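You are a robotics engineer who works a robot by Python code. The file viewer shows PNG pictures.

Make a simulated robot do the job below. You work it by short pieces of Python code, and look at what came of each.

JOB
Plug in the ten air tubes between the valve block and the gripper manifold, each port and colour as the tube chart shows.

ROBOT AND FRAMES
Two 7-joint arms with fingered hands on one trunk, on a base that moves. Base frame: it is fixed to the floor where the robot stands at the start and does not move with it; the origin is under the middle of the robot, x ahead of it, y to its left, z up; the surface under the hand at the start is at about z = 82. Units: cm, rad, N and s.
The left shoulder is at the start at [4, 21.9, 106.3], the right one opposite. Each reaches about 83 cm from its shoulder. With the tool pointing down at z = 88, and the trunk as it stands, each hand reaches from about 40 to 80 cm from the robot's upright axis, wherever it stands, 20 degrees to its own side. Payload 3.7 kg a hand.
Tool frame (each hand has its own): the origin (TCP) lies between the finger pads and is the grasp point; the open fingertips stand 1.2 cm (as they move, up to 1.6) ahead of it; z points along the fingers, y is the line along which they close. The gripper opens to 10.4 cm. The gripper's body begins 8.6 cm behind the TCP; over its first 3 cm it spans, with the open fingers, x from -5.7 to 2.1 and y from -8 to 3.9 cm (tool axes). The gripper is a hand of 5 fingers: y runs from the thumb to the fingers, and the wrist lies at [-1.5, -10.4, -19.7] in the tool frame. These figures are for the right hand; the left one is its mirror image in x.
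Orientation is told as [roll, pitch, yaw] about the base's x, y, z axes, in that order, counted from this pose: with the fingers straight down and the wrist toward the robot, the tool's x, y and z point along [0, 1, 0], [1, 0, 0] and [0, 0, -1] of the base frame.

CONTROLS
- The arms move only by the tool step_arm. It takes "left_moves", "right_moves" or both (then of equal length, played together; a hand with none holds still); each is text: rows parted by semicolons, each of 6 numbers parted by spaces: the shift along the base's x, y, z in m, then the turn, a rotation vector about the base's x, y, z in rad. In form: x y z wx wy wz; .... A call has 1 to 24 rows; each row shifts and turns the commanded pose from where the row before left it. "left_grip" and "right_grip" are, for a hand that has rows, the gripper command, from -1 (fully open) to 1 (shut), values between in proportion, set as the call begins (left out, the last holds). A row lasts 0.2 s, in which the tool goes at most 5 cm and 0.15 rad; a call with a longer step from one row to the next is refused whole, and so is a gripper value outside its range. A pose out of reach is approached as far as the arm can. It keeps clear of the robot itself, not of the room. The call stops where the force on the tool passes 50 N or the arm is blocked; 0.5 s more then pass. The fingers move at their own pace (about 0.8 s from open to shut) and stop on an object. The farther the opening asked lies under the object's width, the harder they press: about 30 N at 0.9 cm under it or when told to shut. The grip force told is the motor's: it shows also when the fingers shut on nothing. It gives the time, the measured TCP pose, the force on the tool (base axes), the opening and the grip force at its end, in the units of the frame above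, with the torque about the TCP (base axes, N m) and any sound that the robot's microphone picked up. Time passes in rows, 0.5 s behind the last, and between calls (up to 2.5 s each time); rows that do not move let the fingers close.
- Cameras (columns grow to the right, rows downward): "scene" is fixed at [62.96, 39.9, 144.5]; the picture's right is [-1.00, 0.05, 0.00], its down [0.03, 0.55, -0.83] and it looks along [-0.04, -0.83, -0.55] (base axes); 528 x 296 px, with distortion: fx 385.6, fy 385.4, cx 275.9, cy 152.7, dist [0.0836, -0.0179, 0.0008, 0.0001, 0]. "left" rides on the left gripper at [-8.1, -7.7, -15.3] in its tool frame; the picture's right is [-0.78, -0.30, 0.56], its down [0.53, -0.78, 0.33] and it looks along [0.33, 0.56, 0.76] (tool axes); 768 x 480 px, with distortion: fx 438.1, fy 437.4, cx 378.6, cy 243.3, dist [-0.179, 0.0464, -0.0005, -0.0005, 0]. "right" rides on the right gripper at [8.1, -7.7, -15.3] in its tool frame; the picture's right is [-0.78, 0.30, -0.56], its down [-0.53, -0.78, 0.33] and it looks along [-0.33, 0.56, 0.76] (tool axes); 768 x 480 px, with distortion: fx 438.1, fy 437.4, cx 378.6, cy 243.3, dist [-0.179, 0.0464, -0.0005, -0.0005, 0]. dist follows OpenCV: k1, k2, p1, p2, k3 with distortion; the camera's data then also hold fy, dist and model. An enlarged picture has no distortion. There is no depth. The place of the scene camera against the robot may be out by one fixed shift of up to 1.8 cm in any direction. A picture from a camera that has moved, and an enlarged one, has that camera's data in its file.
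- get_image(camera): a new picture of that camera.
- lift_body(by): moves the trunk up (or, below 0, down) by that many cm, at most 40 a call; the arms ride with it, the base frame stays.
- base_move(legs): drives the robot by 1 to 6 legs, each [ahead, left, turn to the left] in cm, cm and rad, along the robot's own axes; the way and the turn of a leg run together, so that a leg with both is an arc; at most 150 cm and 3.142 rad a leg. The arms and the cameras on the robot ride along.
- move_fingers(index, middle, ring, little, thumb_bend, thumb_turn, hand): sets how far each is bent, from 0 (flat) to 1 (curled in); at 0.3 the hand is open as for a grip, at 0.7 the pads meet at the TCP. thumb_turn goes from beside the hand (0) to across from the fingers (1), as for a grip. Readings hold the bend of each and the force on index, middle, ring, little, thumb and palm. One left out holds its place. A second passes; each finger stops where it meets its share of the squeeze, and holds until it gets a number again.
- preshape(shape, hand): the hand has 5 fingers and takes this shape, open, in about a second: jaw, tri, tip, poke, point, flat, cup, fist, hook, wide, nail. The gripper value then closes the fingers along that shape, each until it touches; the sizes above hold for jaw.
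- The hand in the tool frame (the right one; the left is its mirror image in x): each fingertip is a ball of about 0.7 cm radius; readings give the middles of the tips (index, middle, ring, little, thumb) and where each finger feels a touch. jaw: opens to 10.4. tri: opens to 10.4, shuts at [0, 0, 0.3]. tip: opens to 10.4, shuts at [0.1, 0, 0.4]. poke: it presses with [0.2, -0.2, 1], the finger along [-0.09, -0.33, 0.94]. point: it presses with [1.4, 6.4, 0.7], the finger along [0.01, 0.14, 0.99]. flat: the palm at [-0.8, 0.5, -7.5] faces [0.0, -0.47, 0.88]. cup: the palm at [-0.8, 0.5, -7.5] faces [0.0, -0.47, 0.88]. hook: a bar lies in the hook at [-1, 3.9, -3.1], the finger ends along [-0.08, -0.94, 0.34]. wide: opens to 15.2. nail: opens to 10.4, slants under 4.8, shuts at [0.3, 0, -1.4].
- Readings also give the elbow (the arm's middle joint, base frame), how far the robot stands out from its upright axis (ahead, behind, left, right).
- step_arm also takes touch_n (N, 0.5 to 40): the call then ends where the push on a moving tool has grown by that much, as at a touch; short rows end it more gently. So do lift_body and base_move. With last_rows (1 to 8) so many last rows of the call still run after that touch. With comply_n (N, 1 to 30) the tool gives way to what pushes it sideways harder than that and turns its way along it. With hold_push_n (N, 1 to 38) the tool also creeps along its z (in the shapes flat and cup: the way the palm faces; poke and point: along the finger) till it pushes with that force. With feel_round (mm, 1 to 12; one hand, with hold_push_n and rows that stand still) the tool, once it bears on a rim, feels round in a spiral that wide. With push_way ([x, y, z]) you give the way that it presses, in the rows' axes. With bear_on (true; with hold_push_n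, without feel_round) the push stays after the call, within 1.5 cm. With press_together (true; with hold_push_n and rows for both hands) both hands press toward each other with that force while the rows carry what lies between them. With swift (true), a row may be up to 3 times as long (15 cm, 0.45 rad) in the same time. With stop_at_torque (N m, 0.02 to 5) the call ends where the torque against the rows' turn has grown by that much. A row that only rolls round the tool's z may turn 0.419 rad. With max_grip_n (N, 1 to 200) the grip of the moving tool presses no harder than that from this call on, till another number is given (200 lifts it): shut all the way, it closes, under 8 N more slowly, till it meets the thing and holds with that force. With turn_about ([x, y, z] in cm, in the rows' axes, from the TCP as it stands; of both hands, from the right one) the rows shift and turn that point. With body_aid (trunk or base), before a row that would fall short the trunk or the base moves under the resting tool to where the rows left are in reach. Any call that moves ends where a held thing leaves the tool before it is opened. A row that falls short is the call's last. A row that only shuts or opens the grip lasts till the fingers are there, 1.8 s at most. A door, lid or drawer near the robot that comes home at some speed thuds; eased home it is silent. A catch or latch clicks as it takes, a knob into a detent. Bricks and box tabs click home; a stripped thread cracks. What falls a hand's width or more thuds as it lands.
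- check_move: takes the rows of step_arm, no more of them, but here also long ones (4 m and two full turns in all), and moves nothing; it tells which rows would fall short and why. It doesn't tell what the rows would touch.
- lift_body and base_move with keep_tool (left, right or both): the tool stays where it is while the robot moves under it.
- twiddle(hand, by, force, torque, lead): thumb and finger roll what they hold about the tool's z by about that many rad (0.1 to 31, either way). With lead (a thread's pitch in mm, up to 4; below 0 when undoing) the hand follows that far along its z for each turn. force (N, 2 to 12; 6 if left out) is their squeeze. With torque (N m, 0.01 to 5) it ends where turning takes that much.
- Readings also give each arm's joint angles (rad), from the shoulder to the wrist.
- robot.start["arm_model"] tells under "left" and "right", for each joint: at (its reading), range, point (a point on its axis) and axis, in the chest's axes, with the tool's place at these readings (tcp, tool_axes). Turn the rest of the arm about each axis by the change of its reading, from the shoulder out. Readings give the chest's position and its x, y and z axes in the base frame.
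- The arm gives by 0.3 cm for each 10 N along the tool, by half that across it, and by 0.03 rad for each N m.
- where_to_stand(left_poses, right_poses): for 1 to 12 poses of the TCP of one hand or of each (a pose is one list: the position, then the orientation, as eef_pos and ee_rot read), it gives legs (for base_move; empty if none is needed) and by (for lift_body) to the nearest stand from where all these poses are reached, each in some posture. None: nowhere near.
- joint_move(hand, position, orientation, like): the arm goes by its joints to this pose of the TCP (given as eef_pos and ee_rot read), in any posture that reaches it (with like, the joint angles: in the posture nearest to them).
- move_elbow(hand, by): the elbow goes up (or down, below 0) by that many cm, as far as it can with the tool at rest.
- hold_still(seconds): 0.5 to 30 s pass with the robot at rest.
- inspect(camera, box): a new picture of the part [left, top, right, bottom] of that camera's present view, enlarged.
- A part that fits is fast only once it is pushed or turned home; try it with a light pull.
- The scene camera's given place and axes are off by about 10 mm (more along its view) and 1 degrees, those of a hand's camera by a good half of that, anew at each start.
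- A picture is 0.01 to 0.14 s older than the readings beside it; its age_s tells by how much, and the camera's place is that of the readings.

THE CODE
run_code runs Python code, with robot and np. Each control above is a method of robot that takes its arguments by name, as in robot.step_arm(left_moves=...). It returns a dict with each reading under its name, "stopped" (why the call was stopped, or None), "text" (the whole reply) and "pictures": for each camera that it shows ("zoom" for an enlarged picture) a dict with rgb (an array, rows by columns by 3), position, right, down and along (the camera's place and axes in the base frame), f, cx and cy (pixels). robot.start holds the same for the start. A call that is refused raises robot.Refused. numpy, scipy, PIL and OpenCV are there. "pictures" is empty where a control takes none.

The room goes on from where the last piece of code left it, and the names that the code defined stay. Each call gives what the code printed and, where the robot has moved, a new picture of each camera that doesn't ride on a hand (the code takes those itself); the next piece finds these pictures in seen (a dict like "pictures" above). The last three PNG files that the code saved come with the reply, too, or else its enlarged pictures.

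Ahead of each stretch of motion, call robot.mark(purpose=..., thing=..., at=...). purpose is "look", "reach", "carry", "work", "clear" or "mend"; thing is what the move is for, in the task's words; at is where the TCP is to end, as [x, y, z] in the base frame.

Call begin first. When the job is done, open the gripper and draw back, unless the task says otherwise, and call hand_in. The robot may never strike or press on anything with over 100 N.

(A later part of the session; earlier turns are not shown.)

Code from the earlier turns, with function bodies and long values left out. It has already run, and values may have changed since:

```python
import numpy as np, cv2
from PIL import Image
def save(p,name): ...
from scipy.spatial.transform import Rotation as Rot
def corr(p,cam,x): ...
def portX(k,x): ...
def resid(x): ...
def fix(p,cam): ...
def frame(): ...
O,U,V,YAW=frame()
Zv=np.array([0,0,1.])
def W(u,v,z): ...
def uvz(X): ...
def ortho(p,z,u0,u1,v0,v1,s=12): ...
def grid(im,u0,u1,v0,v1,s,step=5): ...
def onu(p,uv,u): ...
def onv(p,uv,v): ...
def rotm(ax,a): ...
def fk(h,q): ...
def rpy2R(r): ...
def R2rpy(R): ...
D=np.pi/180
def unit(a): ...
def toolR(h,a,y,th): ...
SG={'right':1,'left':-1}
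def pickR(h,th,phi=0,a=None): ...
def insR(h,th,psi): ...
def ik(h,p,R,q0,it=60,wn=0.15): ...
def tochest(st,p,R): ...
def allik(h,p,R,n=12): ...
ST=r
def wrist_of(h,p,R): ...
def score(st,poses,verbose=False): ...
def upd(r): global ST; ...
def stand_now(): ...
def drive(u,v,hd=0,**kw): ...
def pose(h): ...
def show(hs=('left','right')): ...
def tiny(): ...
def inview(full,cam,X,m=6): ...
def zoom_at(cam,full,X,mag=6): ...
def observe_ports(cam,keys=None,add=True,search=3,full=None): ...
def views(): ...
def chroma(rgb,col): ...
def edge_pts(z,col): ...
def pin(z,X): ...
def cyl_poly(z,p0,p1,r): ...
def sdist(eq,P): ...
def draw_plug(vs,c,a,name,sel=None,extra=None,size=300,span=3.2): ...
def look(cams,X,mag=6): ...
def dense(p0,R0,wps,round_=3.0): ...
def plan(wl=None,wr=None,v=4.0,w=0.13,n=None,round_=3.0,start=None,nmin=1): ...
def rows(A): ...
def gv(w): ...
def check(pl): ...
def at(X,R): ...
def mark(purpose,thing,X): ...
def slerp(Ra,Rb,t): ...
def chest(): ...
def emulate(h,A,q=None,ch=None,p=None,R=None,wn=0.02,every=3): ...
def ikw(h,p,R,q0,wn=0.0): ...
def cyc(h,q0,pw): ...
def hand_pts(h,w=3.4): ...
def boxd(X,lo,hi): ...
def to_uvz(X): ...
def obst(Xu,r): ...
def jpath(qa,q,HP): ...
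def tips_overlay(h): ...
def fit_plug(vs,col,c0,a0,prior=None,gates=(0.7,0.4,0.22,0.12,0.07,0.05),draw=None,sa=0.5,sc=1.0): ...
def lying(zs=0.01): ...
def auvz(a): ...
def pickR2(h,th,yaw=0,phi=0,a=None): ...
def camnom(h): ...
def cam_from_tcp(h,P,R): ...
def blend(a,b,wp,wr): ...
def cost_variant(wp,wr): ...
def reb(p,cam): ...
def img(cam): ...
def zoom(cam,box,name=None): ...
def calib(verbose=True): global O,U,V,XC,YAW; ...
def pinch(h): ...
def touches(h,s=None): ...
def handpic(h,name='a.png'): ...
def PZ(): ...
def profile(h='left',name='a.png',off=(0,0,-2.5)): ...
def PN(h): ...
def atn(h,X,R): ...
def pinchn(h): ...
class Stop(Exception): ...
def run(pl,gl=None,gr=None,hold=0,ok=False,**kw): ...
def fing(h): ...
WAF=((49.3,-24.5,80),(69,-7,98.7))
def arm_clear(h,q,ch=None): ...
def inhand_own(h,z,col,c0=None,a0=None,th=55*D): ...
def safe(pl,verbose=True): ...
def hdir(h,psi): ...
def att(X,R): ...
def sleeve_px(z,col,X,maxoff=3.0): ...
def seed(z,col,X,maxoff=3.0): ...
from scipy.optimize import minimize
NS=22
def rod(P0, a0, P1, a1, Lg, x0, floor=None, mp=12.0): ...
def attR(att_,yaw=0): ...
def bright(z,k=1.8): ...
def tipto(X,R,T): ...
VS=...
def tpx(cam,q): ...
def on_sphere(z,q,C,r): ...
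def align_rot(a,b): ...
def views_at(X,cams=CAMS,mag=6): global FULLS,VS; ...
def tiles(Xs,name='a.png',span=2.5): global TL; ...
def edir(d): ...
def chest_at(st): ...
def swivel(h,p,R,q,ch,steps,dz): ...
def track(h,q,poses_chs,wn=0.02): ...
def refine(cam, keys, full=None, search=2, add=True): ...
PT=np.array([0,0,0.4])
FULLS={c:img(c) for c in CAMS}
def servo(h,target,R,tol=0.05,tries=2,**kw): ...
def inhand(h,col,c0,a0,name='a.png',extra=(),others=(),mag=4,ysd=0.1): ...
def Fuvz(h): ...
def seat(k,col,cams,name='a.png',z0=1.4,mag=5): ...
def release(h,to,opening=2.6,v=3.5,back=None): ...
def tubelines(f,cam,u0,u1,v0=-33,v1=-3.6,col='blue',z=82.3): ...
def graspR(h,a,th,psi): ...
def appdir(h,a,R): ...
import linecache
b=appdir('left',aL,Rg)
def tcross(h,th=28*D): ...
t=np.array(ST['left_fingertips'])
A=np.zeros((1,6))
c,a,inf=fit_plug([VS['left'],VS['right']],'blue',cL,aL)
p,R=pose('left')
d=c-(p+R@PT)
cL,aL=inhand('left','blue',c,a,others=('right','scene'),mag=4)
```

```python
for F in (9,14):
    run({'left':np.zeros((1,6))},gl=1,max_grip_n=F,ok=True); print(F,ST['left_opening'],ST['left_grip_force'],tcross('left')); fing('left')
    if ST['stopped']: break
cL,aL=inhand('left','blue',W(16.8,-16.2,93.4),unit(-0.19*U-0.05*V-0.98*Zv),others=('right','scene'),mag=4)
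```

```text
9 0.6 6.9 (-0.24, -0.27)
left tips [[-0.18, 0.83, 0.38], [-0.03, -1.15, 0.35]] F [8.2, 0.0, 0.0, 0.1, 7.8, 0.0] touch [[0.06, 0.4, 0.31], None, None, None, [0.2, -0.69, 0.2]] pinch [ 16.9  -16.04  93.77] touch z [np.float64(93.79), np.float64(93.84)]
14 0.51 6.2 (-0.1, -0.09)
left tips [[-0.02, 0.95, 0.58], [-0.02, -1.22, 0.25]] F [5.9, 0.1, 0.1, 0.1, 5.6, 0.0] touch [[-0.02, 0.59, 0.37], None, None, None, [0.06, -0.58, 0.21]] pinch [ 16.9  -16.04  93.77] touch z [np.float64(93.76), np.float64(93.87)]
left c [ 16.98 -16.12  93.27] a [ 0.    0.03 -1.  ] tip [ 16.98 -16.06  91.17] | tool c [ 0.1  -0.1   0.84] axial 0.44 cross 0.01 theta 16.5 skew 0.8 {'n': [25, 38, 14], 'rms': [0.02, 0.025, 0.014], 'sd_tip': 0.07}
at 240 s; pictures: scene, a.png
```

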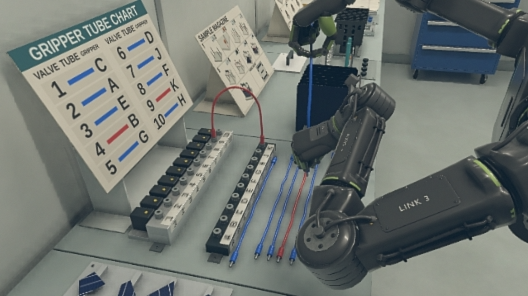

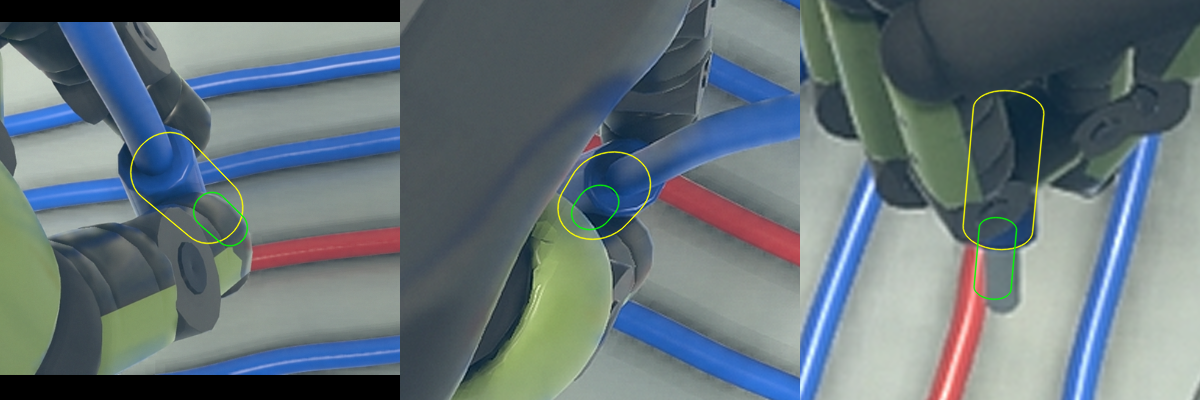

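```python
upd(robot.hold_still(seconds=0.5)); show(['left']); fing('left'); print(tcross('left'))
z=handpic('left','a.png')
ch=chroma(z['rgb'],'blue'); Image.fromarray(np.clip(ch*800,0,255).astype(np.uint8)).save('b.png')
```

```text
left uvz [ 16.8  -16.07  94.1 ] F [-0.4, 0.0, -0.1] T [0.03, 0.05, 0.02] open 0.62 grip 6.4 q [ 0.96  0.54 -1.12  2.24  0.44 -1.91  1.83] elbow [-15. -25. 102.]
left tips [[-0.14, 0.81, 0.35], [-0.06, -1.22, 0.27]] F [6.3, 0.0, 0.0, 0.0, 5.9, 0.1] touch [[0.05, 0.45, 0.4], None, None, None, [0.1, -0.59, 0.16]] pinch [ 16.9  -16.04  93.77] touch z [np.float64(93.71), np.float64(93.91)]
(-0.14, -0.19)
at 240 s; pictures: scene, a.png, b.png
```

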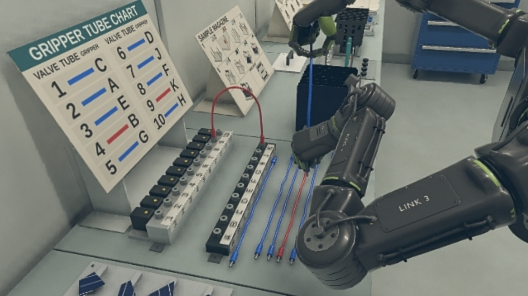

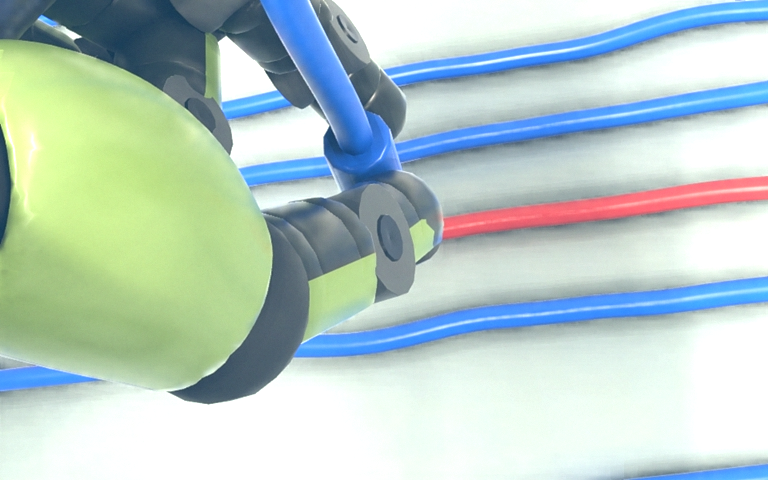

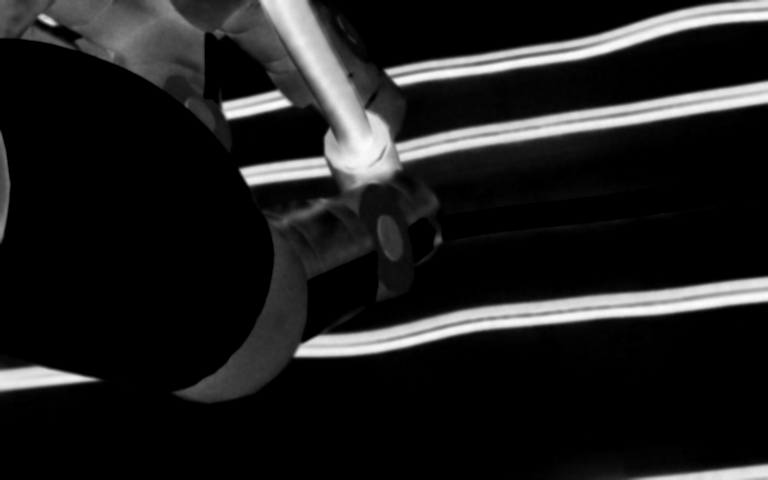

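```python
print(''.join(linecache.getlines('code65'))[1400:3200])
def inhand2(h,col,a_guess=None,others=(),name='a.png',ax=0.35,mag=4,th=28*D,extra=(),axsd=0.25):
    p,R=pose(h); t=np.array(ST[h+'_fingertips']); tc=ST.get(h+'_touch'); mid=(t[0]+t[4])/2
    at0=np.array([-SG[h]*np.sin(th),0,np.cos(th)]) if a_guess is None else R.T@a_guess
    bt=unit(np.cross(at0,[0,1,0])); bt*=np.sign(bt[2]); cr0=0
    if tc and tc[0] is not None and tc[4] is not None: cr0=1.7*((np.array(tc[0])+np.array(tc[4]))/2-mid)@bt
    c0=p+R@(mid+cr0*bt+ax*at0); a0=R@at0
    views_at(c0,cams=[h]+list(others),mag=mag); vs=list(VS.values())
    def pr(c,a):
        d=R.T@(c-p)-mid; at_=R.T@a; off=d-at_*(d@at_); return np.array([off[1]/0.08,np.hypot(off[0],off[2])/0.5,(d@at_-ax)/axsd,at_[1]/0.1])
    best=None
    for dc in (0,-0.2,0.2):
        c,a,inf=fit_plug(vs,col,c0+dc*R@bt,a0,prior=pr,gates=(0.3,0.2,0.12,0.07,0.05),sa=0.3,sc=0.6)
        if best is None or sum(inf['n'])>sum(best[2]['n']): best=(c,a,inf)
    c,a,inf=best; ct=R.T@(c-p);at_=R.T@a; d=ct-mid; bt=unit(np.cross(at_,[0,1,0])); bt*=np.sign(bt[2])
    print(h,'c',uvz(c).round(2),'a',auvz(a).round(2),'tip',uvz(c+2.1*a).round(2),'| tool c',ct.round(2),'axial',round(d@at_,2),'cross',round(d@bt,2),'theta',round(np.degrees(np.arctan2(-SG[h]*at_[0],at_[2])),1),'skew',round(np.degrees(np.arcsin(at_[1])),1),inf)
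    if name: draw_plug(vs,c,a,name,extra=list(extra),size=400)
    return c,a
cL,aL=inhand2('left','blue',others=('right','scene'))
```

```text
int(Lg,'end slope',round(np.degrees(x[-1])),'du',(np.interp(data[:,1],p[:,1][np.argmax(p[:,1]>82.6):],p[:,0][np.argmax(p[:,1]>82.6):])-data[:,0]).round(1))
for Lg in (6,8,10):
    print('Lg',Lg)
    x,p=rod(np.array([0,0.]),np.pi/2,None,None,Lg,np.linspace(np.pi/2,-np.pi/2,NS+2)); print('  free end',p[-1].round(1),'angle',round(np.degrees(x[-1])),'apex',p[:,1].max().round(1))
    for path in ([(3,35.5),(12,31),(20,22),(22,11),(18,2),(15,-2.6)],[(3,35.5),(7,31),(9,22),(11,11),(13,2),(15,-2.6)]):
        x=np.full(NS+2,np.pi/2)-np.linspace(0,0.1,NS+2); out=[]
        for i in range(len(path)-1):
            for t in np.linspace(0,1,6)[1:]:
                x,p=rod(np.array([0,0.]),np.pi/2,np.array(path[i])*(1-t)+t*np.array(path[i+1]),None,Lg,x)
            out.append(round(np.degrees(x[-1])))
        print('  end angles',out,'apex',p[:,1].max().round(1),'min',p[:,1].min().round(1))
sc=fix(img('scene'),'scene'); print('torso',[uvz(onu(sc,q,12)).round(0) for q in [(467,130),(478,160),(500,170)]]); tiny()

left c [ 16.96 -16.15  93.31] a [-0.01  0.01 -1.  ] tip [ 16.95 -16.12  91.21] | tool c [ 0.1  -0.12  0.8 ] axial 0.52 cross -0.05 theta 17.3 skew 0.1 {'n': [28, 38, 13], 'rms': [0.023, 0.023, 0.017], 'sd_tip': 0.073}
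at 240 s; pictures: a.png
```

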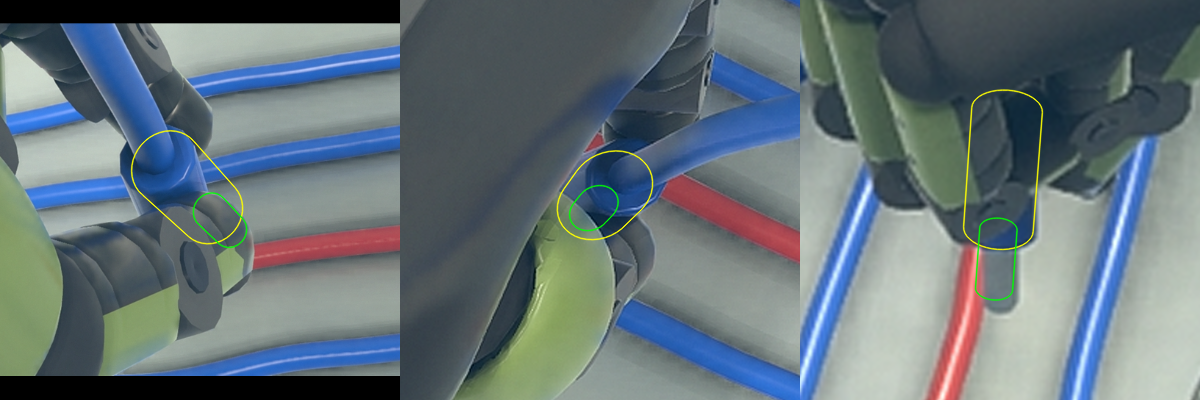

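```python
cL,aL=inhand2('left','blue',others=())
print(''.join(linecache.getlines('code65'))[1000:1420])
for Lg in (6,8,10):
    x,p_=rod(np.array([0,0.]),np.pi/2-0.2,None,None,Lg,np.linspace(np.pi/2,-np.pi/2,NS+2)); print(Lg,'free end',p_[-1].round(1),'angle',round(np.degrees(x[-1])),'apex',p_[:,1].max().round(1))
```

```text
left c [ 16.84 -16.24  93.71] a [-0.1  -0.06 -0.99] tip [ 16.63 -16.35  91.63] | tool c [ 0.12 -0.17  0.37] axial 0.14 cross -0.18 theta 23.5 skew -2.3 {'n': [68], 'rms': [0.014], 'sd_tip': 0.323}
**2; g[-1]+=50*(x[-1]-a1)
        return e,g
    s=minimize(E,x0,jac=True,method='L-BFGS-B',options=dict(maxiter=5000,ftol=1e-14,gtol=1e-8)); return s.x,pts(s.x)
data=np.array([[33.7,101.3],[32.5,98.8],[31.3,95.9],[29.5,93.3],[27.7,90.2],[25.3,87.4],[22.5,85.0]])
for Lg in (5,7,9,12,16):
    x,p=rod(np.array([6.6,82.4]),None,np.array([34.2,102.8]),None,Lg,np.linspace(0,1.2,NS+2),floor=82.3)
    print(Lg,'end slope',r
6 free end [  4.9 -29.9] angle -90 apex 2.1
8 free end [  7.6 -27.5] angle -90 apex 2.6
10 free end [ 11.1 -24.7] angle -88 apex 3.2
at 240 s; pictures: a.png
```

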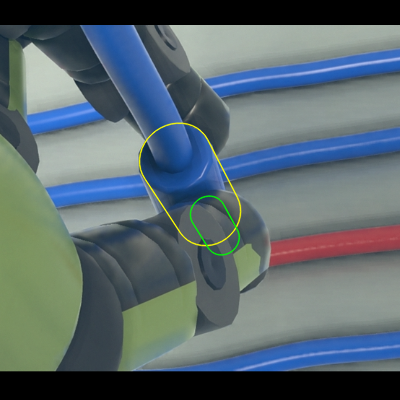

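```python
def rod2(L0,L1,Lg,mp,clamp=None,n=24):
    # tube over a support: L0 to the left plug centre, L1 to the right plug centre
    n0=max(2,int(n*L0/(L0+L1)));n1=max(2,n-n0); l0=L0/n0;l1=L1/n1
    def side(x,l,nn):
        # x angles below horizontal
        zc=-np.cumsum(l*np.sin(x)); zm=zc+0.5*l*np.sin(x); return (zm.sum()*l+mp*zc[-1])/Lg**3+0.5*np.sum(np.diff(x)**2)/l
    def E(x):
        e=side(x[:n0],l0,n0)+side(x[n0:],l1,n1)
        if clamp is None: e+=0.5*(x[0]+x[n0])**2/((l0+l1)/2)
        else: e+=0.5*(x[0]-clamp)**2/(l0/2)+0.5*(x[n0]+clamp)**2/(l1/2)
        return e
    x=minimize(E,np.full(n0+n1,0.5),method='BFGS').x
    return (round(l0*np.cos(x[:n0]).sum(),1),round(l0*np.sin(x[:n0]).sum(),1),round(np.degrees(x[n0-1])),round(np.degrees(x[0]))),(round(l1*np.cos(x[n0:]).sum(),1),round(l1*np.sin(x[n0:]).sum(),1),round(np.degrees(x[-1])))
for Lg in (8,10,12,14,16):
    for mp in (6,12):
        print(Lg,mp,rod2(25,11.1,Lg,mp),rod2(25,11.1,Lg,mp,clamp=0))
save(img('scene'),'a.png'); zoom('scene',[270,0,380,100],'b.png'); handpic('right','c.png')
```

```text
8 6 ((np.float64(4.7), np.float64(23.8), 88, 40), (np.float64(10.3), np.float64(2.6), 32)) ((np.float64(6.7), np.float64(22.5), 88, 15), (np.float64(8.7), np.float64(6.3), 50))
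8 12 ((np.float64(4.8), np.float64(23.6), 89, 32), (np.float64(8.5), np.float64(6.0), 56)) ((np.float64(5.8), np.float64(22.8), 89, 16), (np.float64(7.4), np.float64(7.6), 63))
10 6 ((np.float64(4.4), np.float64(24.3), 87, 58), (np.float64(9.3), np.float64(-5.8), -23)) ((np.float64(10.1), np.float64(21.1), 81, 10), (np.float64(10.2), np.float64(4.1), 31))
10 12 ((np.float64(6.1), np.float64(23.4), 87, 37), (np.float64(10.6), np.float64(1.5), 24)) ((np.float64(8.6), np.float64(21.7), 85, 12), (np.float64(9.3), np.float64(5.6), 44))
12 6 ((np.float64(0.0), np.float64(25.0), 90, 90), (np.float64(0.0), np.float64(-11.1), -90)) ((np.float64(13.7), np.float64(19.2), 71, 8), (np.float64(10.7), np.float64(2.6), 19))
12 12 ((np.float64(5.7), np.float64(24.0), 85, 53), (np.float64(9.6), np.float64(-5.3), -20)) ((np.float64(11.7), np.float64(20.3), 78, 9), (np.float64(10.3), np.float64(3.8), 29))
14 6 ((np.float64(0.0), np.float64(25.0), 90, 90), (np.float64(0.0), np.float64(-11.1), -90)) ((np.float64(17.1), np.float64(16.8), 60, 6), (np.float64(11.0), np.float64(1.7), 12))
14 12 ((np.float64(-0.0), np.float64(25.0), 90, 90), (np.float64(-0.0), np.float64(-11.1), -90)) ((np.float64(14.9), np.float64(18.4), 69, 7), (np.float64(10.7), np.float64(2.6), 19))
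16 6 ((np.float64(0.0), np.float64(25.0), 90, 90), (np.float64(0.0), np.float64(-11.1), -90)) ((np.float64(19.9), np.float64(14.0), 48, 4), (np.float64(11.0), np.float64(1.1), 8))
16 12 ((np.float64(0.0), np.float64(25.0), 90, 90), (np.float64(0.0), np.float64(-11.1), -90)) ((np.float64(17.8), np.float64(16.1), 58, 5), (np.float64(10.9), np.float64(1.8), 13))
at 240 s; pictures: a.png, b.png, c.png
```

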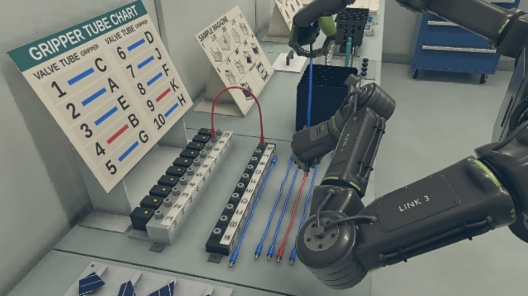

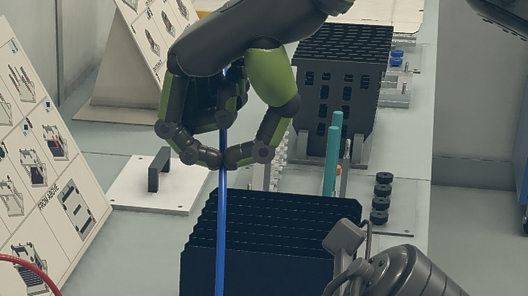

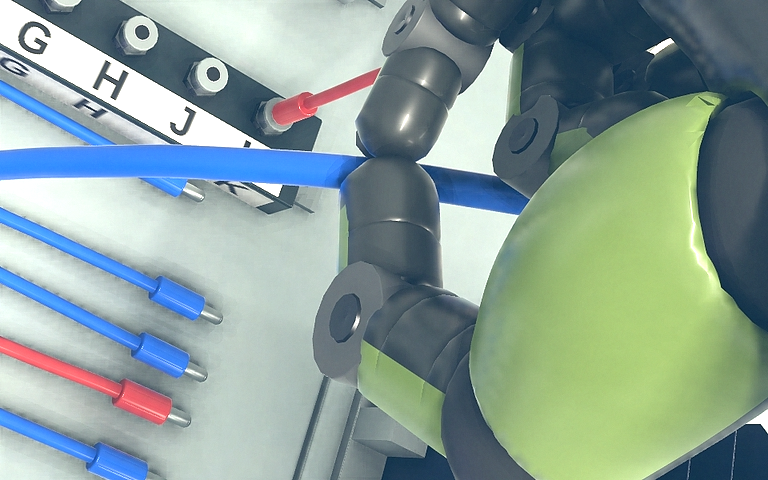

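```python
def hh(pl):
    P={h:pose(h) for h in ('left','right')}; HP={h:hand_pts(h) for h in P}; N=len(next(iter(pl.values()))); out=[]
    for i in range(N):
        for h in pl:
            p,R=P[h]; r_=pl[h][i]; P[h]=(p+r_[:3]*100,Rot.from_rotvec(r_[3:]).as_matrix()@R)
        A=P['left'][0]+HP['left'][:,:3]@P['left'][1].T; B=P['right'][0]+HP['right'][:,:3]@P['right'][1].T
        out.append((np.linalg.norm(A[:,None]-B[None],axis=2)-HP['left'][:,3:]-HP['right'][:,3][None]).min())
    return round(float(min(out)),1)
p,RL=pose('left')
pl=plan([att(W(12,-15,104),RL),att(W(11,-14,114),RL)],[atn('right',W(30,-14,118),attR(105)),atn('right',W(30,-15,113),attR(118))],v=2.8,w=0.1,round_=4)
print(hh(pl))
if safe(pl) and hh(pl)>2:
    mark('carry','blue tube for 10-H',att(W(11,-14,114),RL)[0])
    run(pl,hold=1); show(); fing('left'); print(tcross('left'))
    save(img('right'),'b.png'); save(img('left'),'c.png')
```

```text
5.2
left rows 9 arm clr wafer/table [35.1 12.5] hand clr wafer/chart/tent [28.  32.6 45.5] err 0.0 q [ 1.64  0.74 -1.07  2.17  1.17 -1.94  1.82] elbow [-20. -23. 120.]
right rows 9 arm clr wafer/table [19.1 28.8] hand clr wafer/chart/tent [18.7 36.5 30.7] err 0.0 q [ 1.55  0.72 -1.18  1.91  1.39 -1.2   1.12] elbow [ 61. -43. 118.]
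['stopped in row 10 (left hand): the held thing left the tool; the commanded pose is now the measured one']
left uvz [ 10.83 -14.02 113.93] F [0.5, 0.2, -0.1] T [0.01, 0.02, -0.02] open 0.0 grip 0.0 q [ 1.8   0.8  -1.26  2.18  1.25 -1.81  1.87] elbow [-21. -24. 123.]
right uvz [ 29.29 -15.08 112.03] F [-0.1, -0.3, -0.8] T [0.0, 0.01, 0.02] open 0.03 grip 5.2 q [ 1.48  0.68 -1.07  1.91  1.34 -1.29  1.12] elbow [ 61. -42. 116.]
Traceback (most recent call last):
  File "code143", line 14, in <module>
    run(pl,hold=1); show(); fing('left'); print(tcross('left'))
    ~~~^^^^^^^^^^^
  File "code50", line 14, in run
    show(list(pl)); raise Stop(r['stopped'])
                    ^^^^^^^^^^^^^^^^^^^^^^^^
Stop: stopped in row 10 (left hand): the held thing left the tool; the commanded pose is now the measured one
at 243 s; pictures: scene
```

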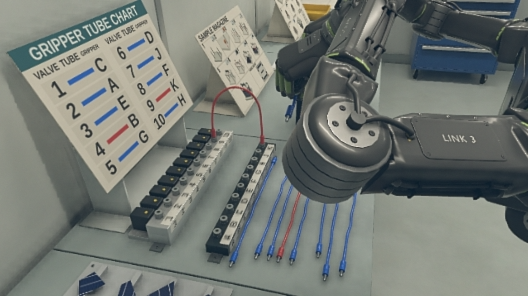

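```python
fing('left'); fing('right')
save(img('right'),'b.png'); save(img('left'),'c.png'); zoom('scene',[240,10,400,140],'a.png')
```

```text
left tips [[-0.26, 0.44, 0.41], [-0.02, -0.85, 0.32]] F [0.0, 0.1, 0.0, 0.0, 0.0, 0.1] touch None pinch [ 10.92 -13.99 113.6 ] touch z []
right tips [[0.53, 0.3, -1.3], [0.28, -1.04, -1.4]] F [0.0, 0.1, 0.0, 0.0, 0.0, 0.0] touch None pinch [ 29.69 -15.08 113.34] touch z []
at 244 s; pictures: b.png, c.png, a.png
```

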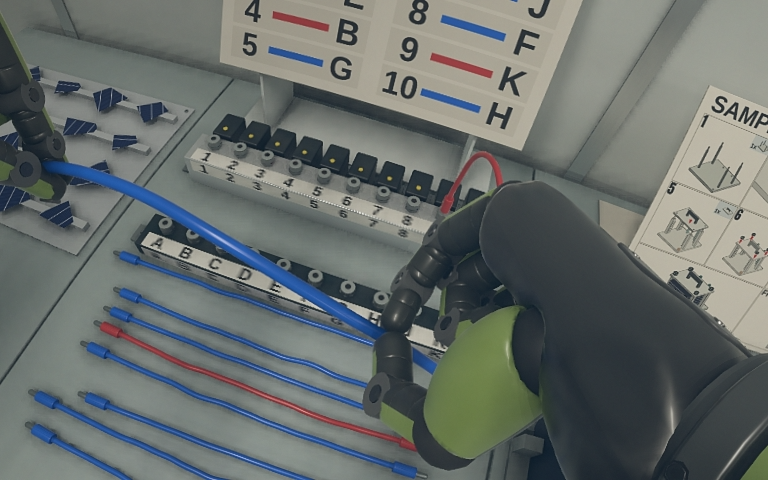

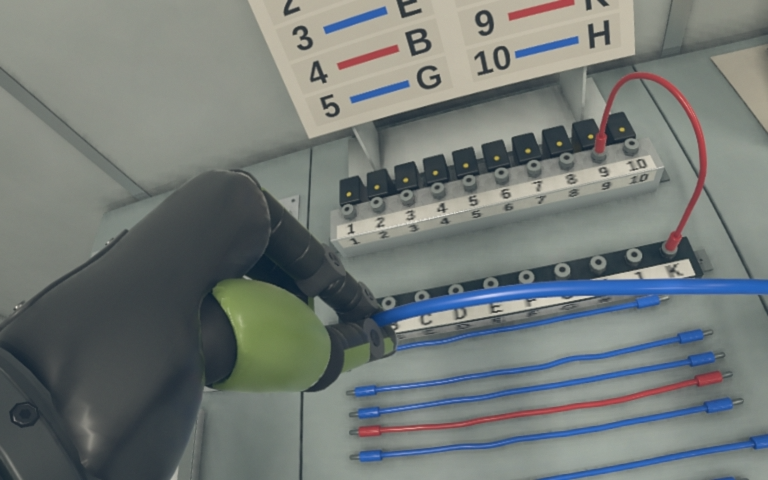

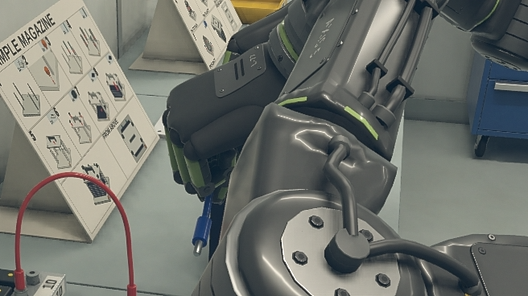

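```python
sc=fix(zoom('scene',[240,10,400,140]),'scene')
for q in [(201,232),(208,200)]:
    print([uvz(onu(sc,q,u)).round(1) for u in (6,8,10,30,34,38)])
fl=fix(img('left'),'left');fr=fix(img('right'),'right')
print(uvz(fl['position']).round(1),uvz(fr['position']).round(1))
for q in [(60,166),(130,190),(200,232),(280,277),(350,317)]:
    print(uvz(onv(fr,q,-14.5)).round(1))
z=zoom('right',[0,100,160,220]); Image.fromarray(bright(z)).save('a.png'); handpic('left','b.png')
```

```text
[array([  6. , -14.4, 112.6]), array([  8. , -14. , 111.5]), array([ 10. , -13.6, 110.5]), array([30. , -9.8, 99.9]), array([34. , -9. , 97.8]), array([38. , -8.2, 95.7])]
[array([  6. , -14.9, 115.4]), array([  8. , -14.5, 114.4]), array([ 10. , -14.2, 113.5]), array([ 30. , -10.5, 103.8]), array([ 34. ,  -9.7, 101.9]), array([38. , -9. , 99.9])]
[ 16.5 -21.  131.2] [ 29.  -22.8 130.4]
[ 13.2 -14.5 115.9]
[ 17.2 -14.5 116. ]
[ 20.3 -14.5 114.5]
[ 24.  -14.5 113. ]
[ 27.4 -14.5 111.3]
at 244 s; pictures: a.png, b.png
```

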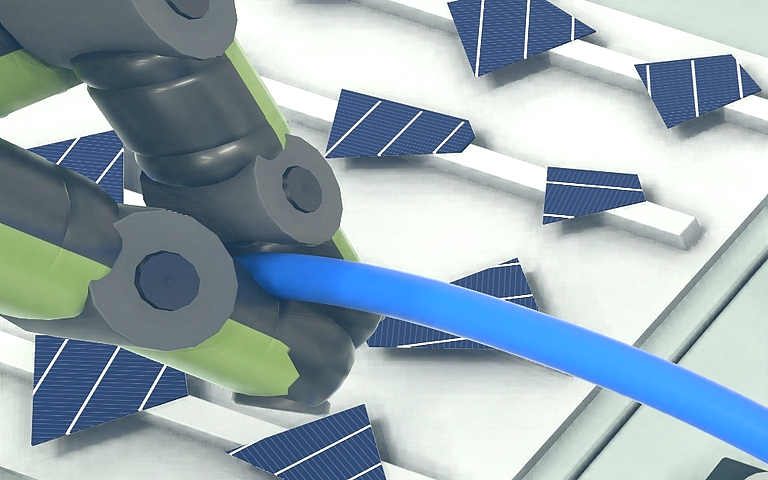

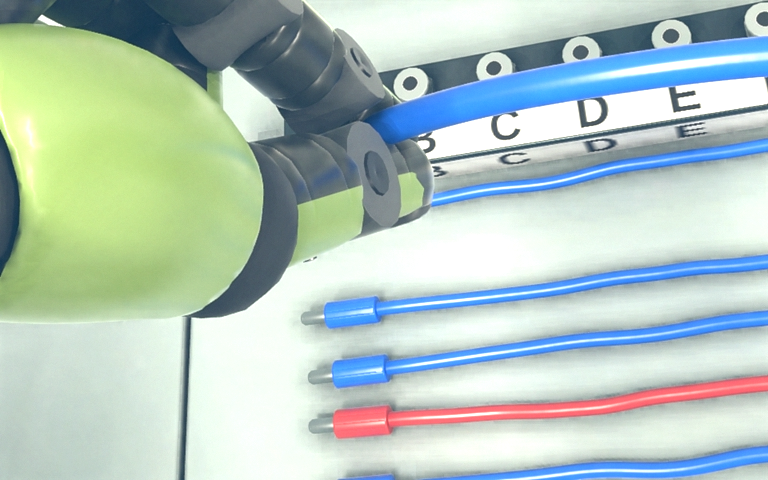

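```python
p,RL=pose('left')
mark('mend','left plug of the blue tube for 10-H',att(W(15,-15.5,96),RL)[0])
pl=plan([att(W(11,-14.5,104),RL),att(W(15,-15.3,97.5),RL)],None,v=3.0,round_=4)
print(hh(pl))
if safe(pl) and hh(pl)>2:
    run(pl,ok=True)
    r=upd(robot.move_fingers(hand='left',index=0.57,thumb_bend=0.57,middle=0.77))
    show(); print(ST['left_fingertips'],ST['left_bend'],ST['left_finger forces'],ST['left_shape'],ST['stopped'])
    save(img('right'),'b.png'); handpic('left','c.png')
```

```text
7.4
left rows 7 arm clr wafer/table [37.2 26.7] hand clr wafer/chart/tent [30.4 32.9 46.4] err 0.0 q [ 1.57  0.69 -1.62  2.27  0.83 -1.64  2.17] elbow [-18. -22. 117.]
['heard: thud']
left uvz [ 15.03 -15.41  97.82] F [-0.2, -0.6, 0.4] T [0.0, 0.0, -0.01] open 2.73 grip 0.1 q [ 1.48  0.7  -1.51  2.28  0.8  -1.7   2.12] elbow [-18. -22. 115.]
right uvz [ 29.36 -15.12 111.97] F [0.8, -0.5, 0.4] T [0.0, -0.01, 0.01] open 0.03 grip 5.0 q [ 1.49  0.68 -1.07  1.91  1.35 -1.29  1.12] elbow [ 61. -42. 116.]
[[-0.42, 1.62, 0.78], [0.88, -0.28, -4.57], [2.48, -0.4, -6.65], [3.72, -0.49, -7.04], [0.32, -2.53, 0.35]] [0.6, 0.92, 1.0, 1.0, 0.58, 1.0] [0.0, 0.0, 0.1, 0.0, 0.0, 0.1] fingers None
at 248 s; pictures: scene, b.png, c.png
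```

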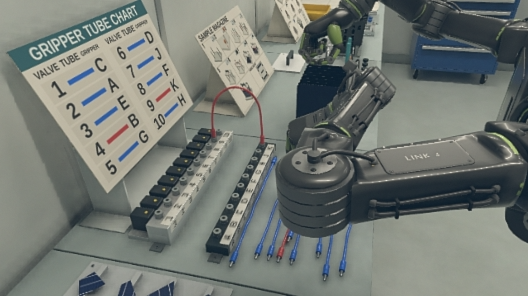

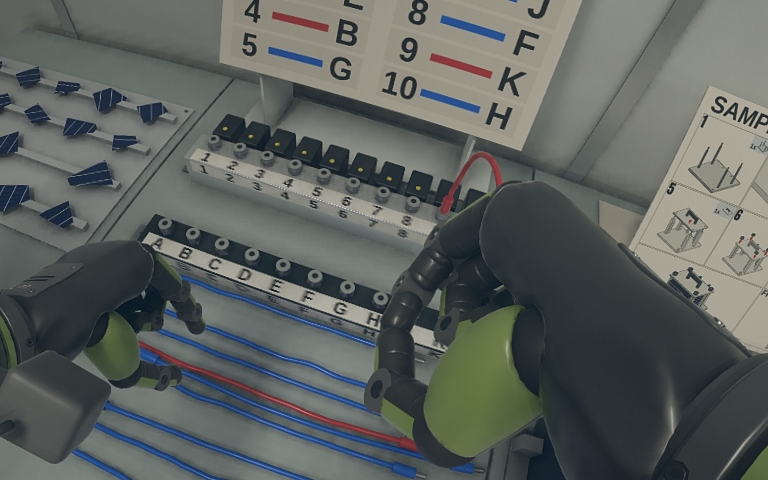

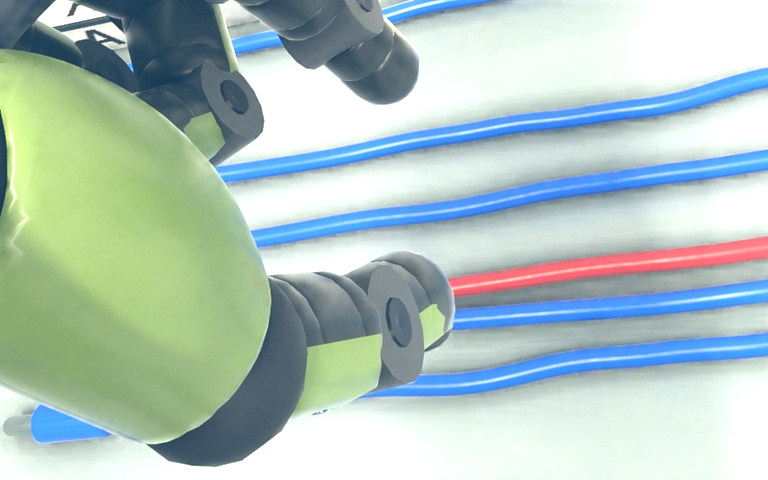

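```python
print(ST['text'][-600:])
fl=img('left');fr=img('right')
o=ortho(fix(fr,'right'),82.3,-6,48,-34,2,s=16); Image.fromarray(grid(o,-6,48,-34,2,16,2)).save('a.png')
o=ortho(fix(fl,'left'),82.3,-6,48,-34,2,s=16); Image.fromarray(grid(o,-6,48,-34,2,16,2)).save('b.png')
zoom('scene',[200,130,380,296],'c.png')
```

```text
ight_shape: nail
right_bend: [0.77, 1.0, 1.0, 1.0, 0.5, 1.0]
right_finger forces: [0.0, 0.0, 0.0, 0.0, 0.0, 0.1]
right_fingertips: [[0.53, 0.09, -1.4], [-0.78, -0.26, -5.66], [-2.47, -0.5, -6.41], [-3.68, -0.49, -6.96], [0.26, -0.91, -1.61]]
right_joint angles: [1.487, 0.681, -1.07, 1.911, 1.346, -1.29, 1.121]
right_elbow: [15.18, -66.31, 116.01]
trunk travel left (down, up): [-41.1, 6.0]
robot x, y, heading: [10.47, -16.45, -0.542]
stands out: [53.7, 33.6, 47.0, 47.9]
chest position: [10.75, -16.49, 117.42]
chest axes: [[0.8565, -0.5162, -0.0024], [0.5162, 0.8565, 0.0], [0.002, -0.0013, 1.0]]
at 248 s; pictures: a.png, b.png, c.png
```

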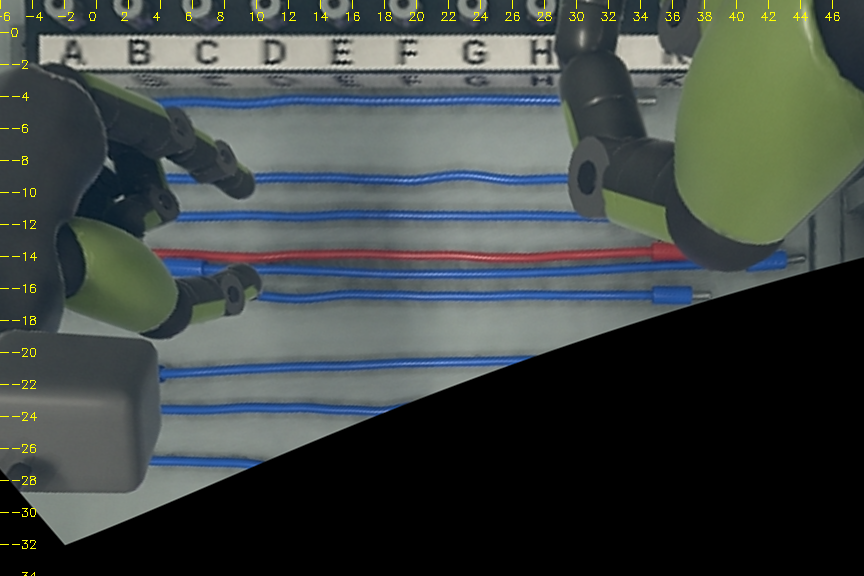

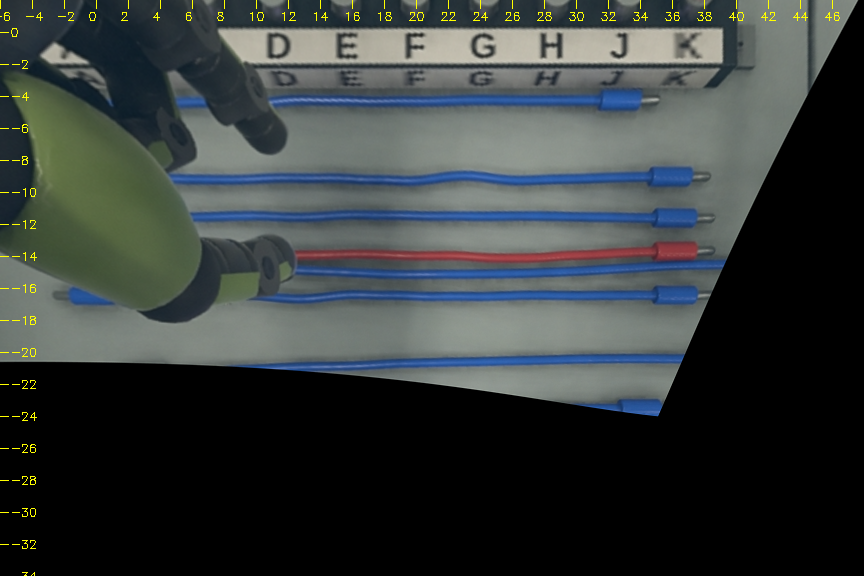

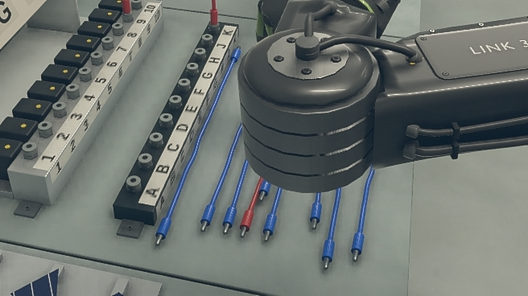

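```python
upd(robot.hold_still(seconds=0.5))
print(ST['left_fingertips'],ST['left_bend'],ST['left_finger forces'],ST['left_shape'],ST['left_opening'])
print(robot.start.keys()); print(robot.start['text'][:3000])
z=zoom('right',[60,230,260,400]); Image.fromarray(bright(z)).save('a.png')
```

```text
[[-0.48, 2.25, 0.58], [0.94, -0.54, -4.2], [2.48, -0.4, -6.65], [3.72, -0.49, -7.04], [0.37, -2.62, 0.37]] [0.56, 0.9, 1.0, 1.0, 0.56, 1.0] [0.0, 0.1, 0.0, 0.0, 0.0, 0.0] fingers 3.46
dict_keys(['stopped', 'text', 'time_s', 'left_eef_pos', 'left_ee_rot', 'left_contact_force', 'left_torque', 'left_opening', 'left_grip_force', 'left_shape', 'left_bend', 'left_finger forces', 'left_fingertips', 'left_joint angles', 'left_elbow', 'right_eef_pos', 'right_ee_rot', 'right_contact_force', 'right_torque', 'right_opening', 'right_grip_force', 'right_shape', 'right_bend', 'right_finger forces', 'right_fingertips', 'right_joint angles', 'right_elbow', 'trunk travel left (down, up)', 'robot x, y, heading', 'stands out', 'chest position', 'chest axes', 'pictures', 'arm_model'])
time_s: 0.0
left_eef_pos: [50.72, -10.17, 112.62]
left_ee_rot: [0.002, 0.002, 0.003]
left_contact_force: [-0.1, -0.1, -0.4]
left_torque: [-0.01, 0.02, -0.02]
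left_opening: 10.36
left_grip_force: 0.0
left_shape: jaw
left_bend: [0.3, 0.3, 0.3, 0.3, 0.3, 0.97]
left_finger forces: [0.1, 0.1, 0.1, 0.1, 0.0, 0.1]
left_fingertips: [[-0.64, 5.82, 0.29], [1.15, 5.95, 0.4], [2.83, 6.01, -0.04], [4.28, 5.67, -1.98], [0.0, -5.91, 0.14]]
left_joint angles: [1.976, -0.105, -1.201, 1.108, 1.171, -1.801, 1.122]
left_elbow: [32.38, 16.72, 119.26]
right_eef_pos: [34.07, -40.51, 110.37]
right_ee_rot: [0.002, 0.002, 0.0]
right_contact_force: [-0.4, -0.6, 0.6]
right_torque: [0.06, -0.03, 0.02]
right_opening: 10.36
right_grip_force: 0.1
right_shape: jaw
right_bend: [0.3, 0.3, 0.3, 0.3, 0.3, 0.97]
right_finger forces: [0.0, 0.0, 0.1, 0.0, 0.1, 0.0]
right_fingertips: [[0.66, 5.8, 0.27], [-1.14, 5.85, 0.44], [-2.77, 5.88, 0.03], [-4.24, 5.66, -1.83], [0.15, -5.87, 0.18]]
right_joint angles: [0.354, 1.709, 0.45, 1.984, 1.756, -1.66, 0.471]
right_elbow: [3.8, -53.21, 111.95]
trunk travel left (down, up): [-30.0, 17.1]
robot x, y, heading: [-0.16, 0.3, 0.004]
stands out: [58.4, 39.9, 27.6, 60.3]
chest position: [0.04, -0.33, 106.16]
chest axes: [[1.0, 0.0, -0.0009], [0.0, 1.0, 0.0025], [0.0009, -0.0025, 1.0]]
at 248 s; pictures: scene, a.png
```

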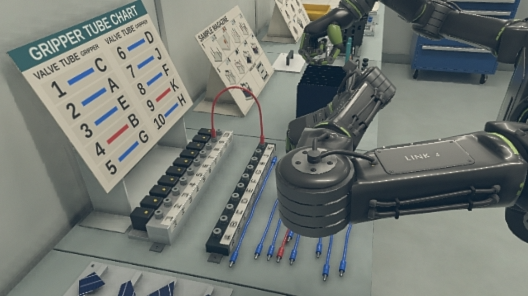

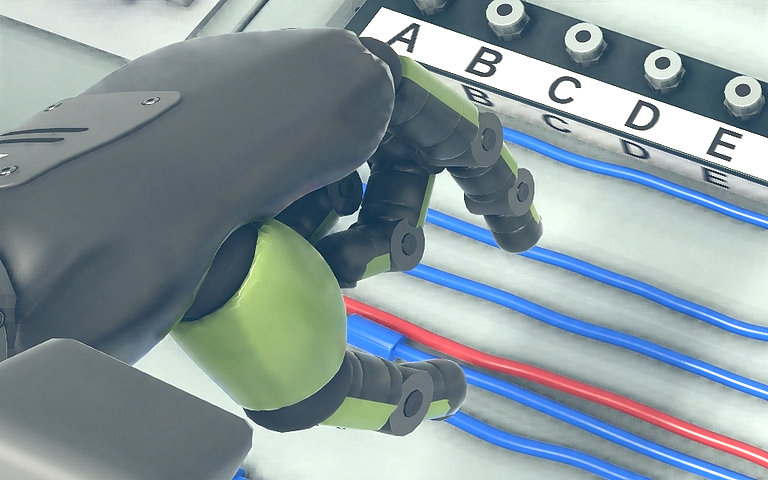

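```python
r=upd(robot.move_fingers(hand='left',middle=0.75))
print(ST['time_s'],ST['left_fingertips'],ST['left_bend'],ST['left_finger forces'],ST['stopped'])
print([l for l in ST['text'].split('\n') if not l.startswith(('left_','right_'))])
z=zoom('right',[60,230,260,400]); Image.fromarray(bright(z)).save('a.png'); handpic('left','b.png')
```

```text
249.7 [[-0.67, 2.6, 0.47], [0.95, -0.68, -3.1], [2.48, -0.4, -6.65], [3.72, -0.49, -7.04], [0.37, -2.62, 0.37]] [0.56, 0.85, 1.0, 1.0, 0.56, 1.0] [0.0, 0.1, 0.0, 0.0, 0.0, 0.0] None
['time_s: 249.7', 'trunk travel left (down, up): [-41.1, 6.0]', 'robot x, y, heading: [10.47, -16.45, -0.542]', 'stands out: [53.8, 33.6, 47.0, 47.9]', 'chest position: [10.75, -16.49, 117.42]', 'chest axes: [[0.8565, -0.5162, -0.0024], [0.5162, 0.8565, 0.0001], [0.002, -0.0013, 1.0]]']
at 250 s; pictures: scene, a.png, b.png
```

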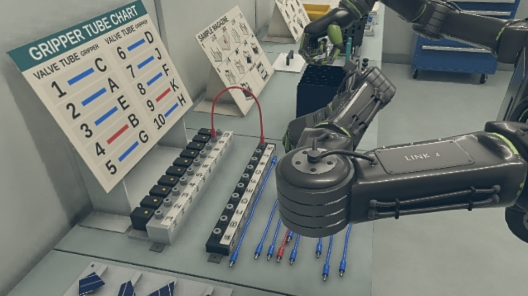

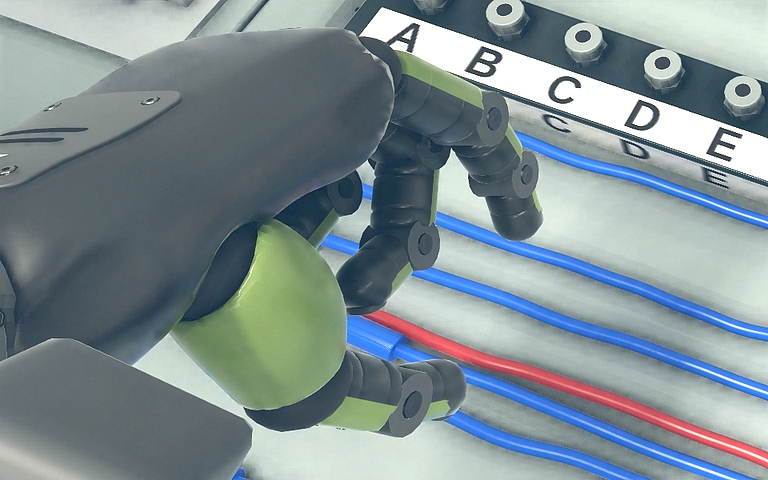

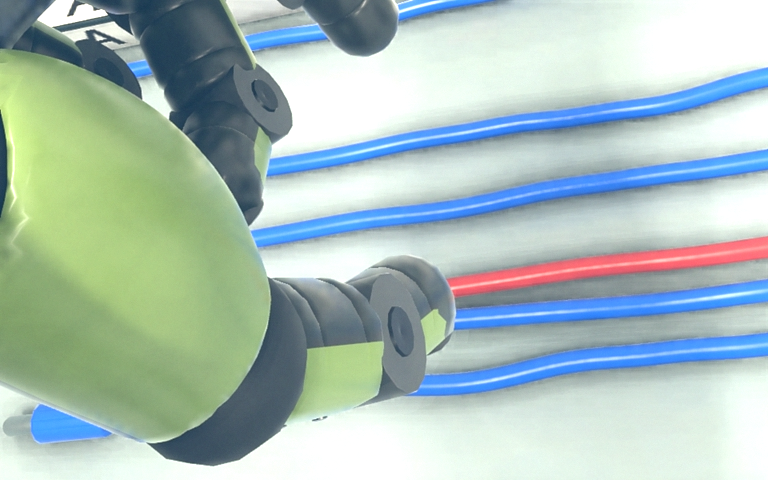

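```python
print(WAF)
for at_,yw in ((90,0),(80,0),(72,0),(80,-15),(80,15)):
    Rp=attR(at_,yw)
    pl=plan(wr=[atn('right',W(39,-14.3,98),Rp),atn('right',W(41.8,-14.2,88),Rp),atn('right',W(41.8,-14.2,82.9),Rp)])
    print(at_,yw,safe(pl))
```

```text
((49.3, -24.5, 80), (69, -7, 98.7))
right rows 10 arm clr wafer/table [ 0.2 12.8] hand clr wafer/chart/tent [ 0.4 29.3 23.8] err 0.0 q [ 1.08  0.79 -1.45  1.78  0.67 -0.97  0.95] elbow [ 62. -47. 107.]
90 0 False
right rows 11 arm clr wafer/table [ 2.1 12.8] hand clr wafer/chart/tent [ 2.2 29.3 24. ] err 0.0 q [ 1.16  0.73 -1.56  1.8   0.56 -1.12  1.01] elbow [ 61. -45. 107.]
80 0 True
right rows 12 arm clr wafer/table [ 3.2 12.4] hand clr wafer/chart/tent [ 2.7 29.3 24. ] err 0.0 q [ 1.22  0.66 -1.66  1.8   0.49 -1.24  1.04] elbow [ 60. -43. 108.]
72 0 True
right rows 11 arm clr wafer/table [ 3.1 12.8] hand clr wafer/chart/tent [ 1.9 29.1 23.9] err 0.0 q [ 1.22  0.65 -1.65  1.78  0.55 -1.3   1.3 ] elbow [ 59. -43. 108.]
80 -15 True
right rows 11 arm clr wafer/table [ 0.5 12.8] hand clr wafer/chart/tent [ 0.8 29.2 23.6] err 0.0 q [ 1.1   0.78 -1.48  1.78  0.66 -0.95  0.66] elbow [ 62. -47. 107.]
80 15 False
at 250 s; pictures: scene
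```

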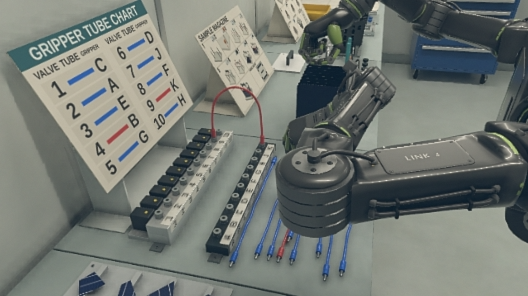

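```python
Rp=attR(72,-4); RLw=insR('left',22*D,15*D)
pl=plan([att(W(8,-15,98),RLw)],[atn('right',W(38,-14.3,99),Rp),atn('right',W(41.0,-14.2,87.5),Rp)])
print(hh(pl))
if safe(pl) and hh(pl)>1.5:
    mark('mend','right plug of the dropped blue tube',atn('right',W(41.8,-14.2,82.9),Rp)[0])
    run(pl,gl=gv(2.6),gr=gv(2.3),hold=2,touch_n=None) if False else run(pl,gl=gv(2.6),gr=gv(2.3),hold=2)
    show(); fing('right'); print(ST['left_shape'],ST['left_fingertips'],ST['left_bend'],arm_clear('right',np.array(ST['right_joint angles'])))
    X=W(41.8,-14.2,82.57); views_at(X,cams=['right','scene'],mag=4)
    c,a,inf=fit_plug([VS['right']],'blue',seed(VS['right'],'blue',X),U,prior=lying()); print(uvz(c).round(2),auvz(a).round(2),inf)
    draw_plug(list(VS.values()),c,a,'a.png',size=400); save(FULLS['right'],'b.png')
```

```text
5.2
left rows 11 arm clr wafer/table [37.5 24.6] hand clr wafer/chart/tent [30.6 32.7 46.6] err 0.0 q [ 1.45  1.03 -1.49  2.42  0.78 -1.5   2.04] elbow [-27. -28. 115.]
right rows 11 arm clr wafer/table [ 6.2 17. ] hand clr wafer/chart/tent [ 3.4 29.3 24.4] err 0.0 q [ 1.34  0.64 -1.67  1.86  0.6  -1.36  1.11] elbow [ 59. -42. 111.]
left uvz [  7.81 -15.09  98.47] F [0.1, 0.3, -0.2] T [0.0, 0.03, 0.0] open 2.5 grip 0.1 q [ 1.46  1.04 -1.49  2.42  0.78 -1.49  2.04] elbow [-27. -28. 116.]
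right uvz [ 41.5  -14.16  86.22] F [0.6, -1.1, 0.8] T [0.0, 0.02, 0.02] open 2.33 grip 0.1 q [ 1.31  0.64 -1.64  1.86  0.59 -1.39  1.09] elbow [ 59. -42. 111.]
right tips [[0.25, 1.89, -1.36], [0.22, -2.05, -1.48]] F [0.1, 0.0, 0.0, 0.0, 0.0, 0.0] touch None pinch [ 40.85 -14.11  87.42] touch z []
tip [[-0.11, 2.04, 0.42], [0.92, -0.46, -4.74], [2.5, -0.72, -5.63], [3.57, -0.81, -6.28], [0.0, -2.04, 0.32]] [0.59, 0.93, 0.95, 0.96, 0.6, 1.0] (np.float64(6.2442467882607335), np.float64(17.164128641812933), array([ 59.101, -41.658, 110.551]))
[ 41.77 -14.38  82.57] [1.   0.08 0.  ] {'n': [197], 'rms': [0.024], 'sd_tip': 0.031}
at 253 s; pictures: scene, a.png, b.png
```

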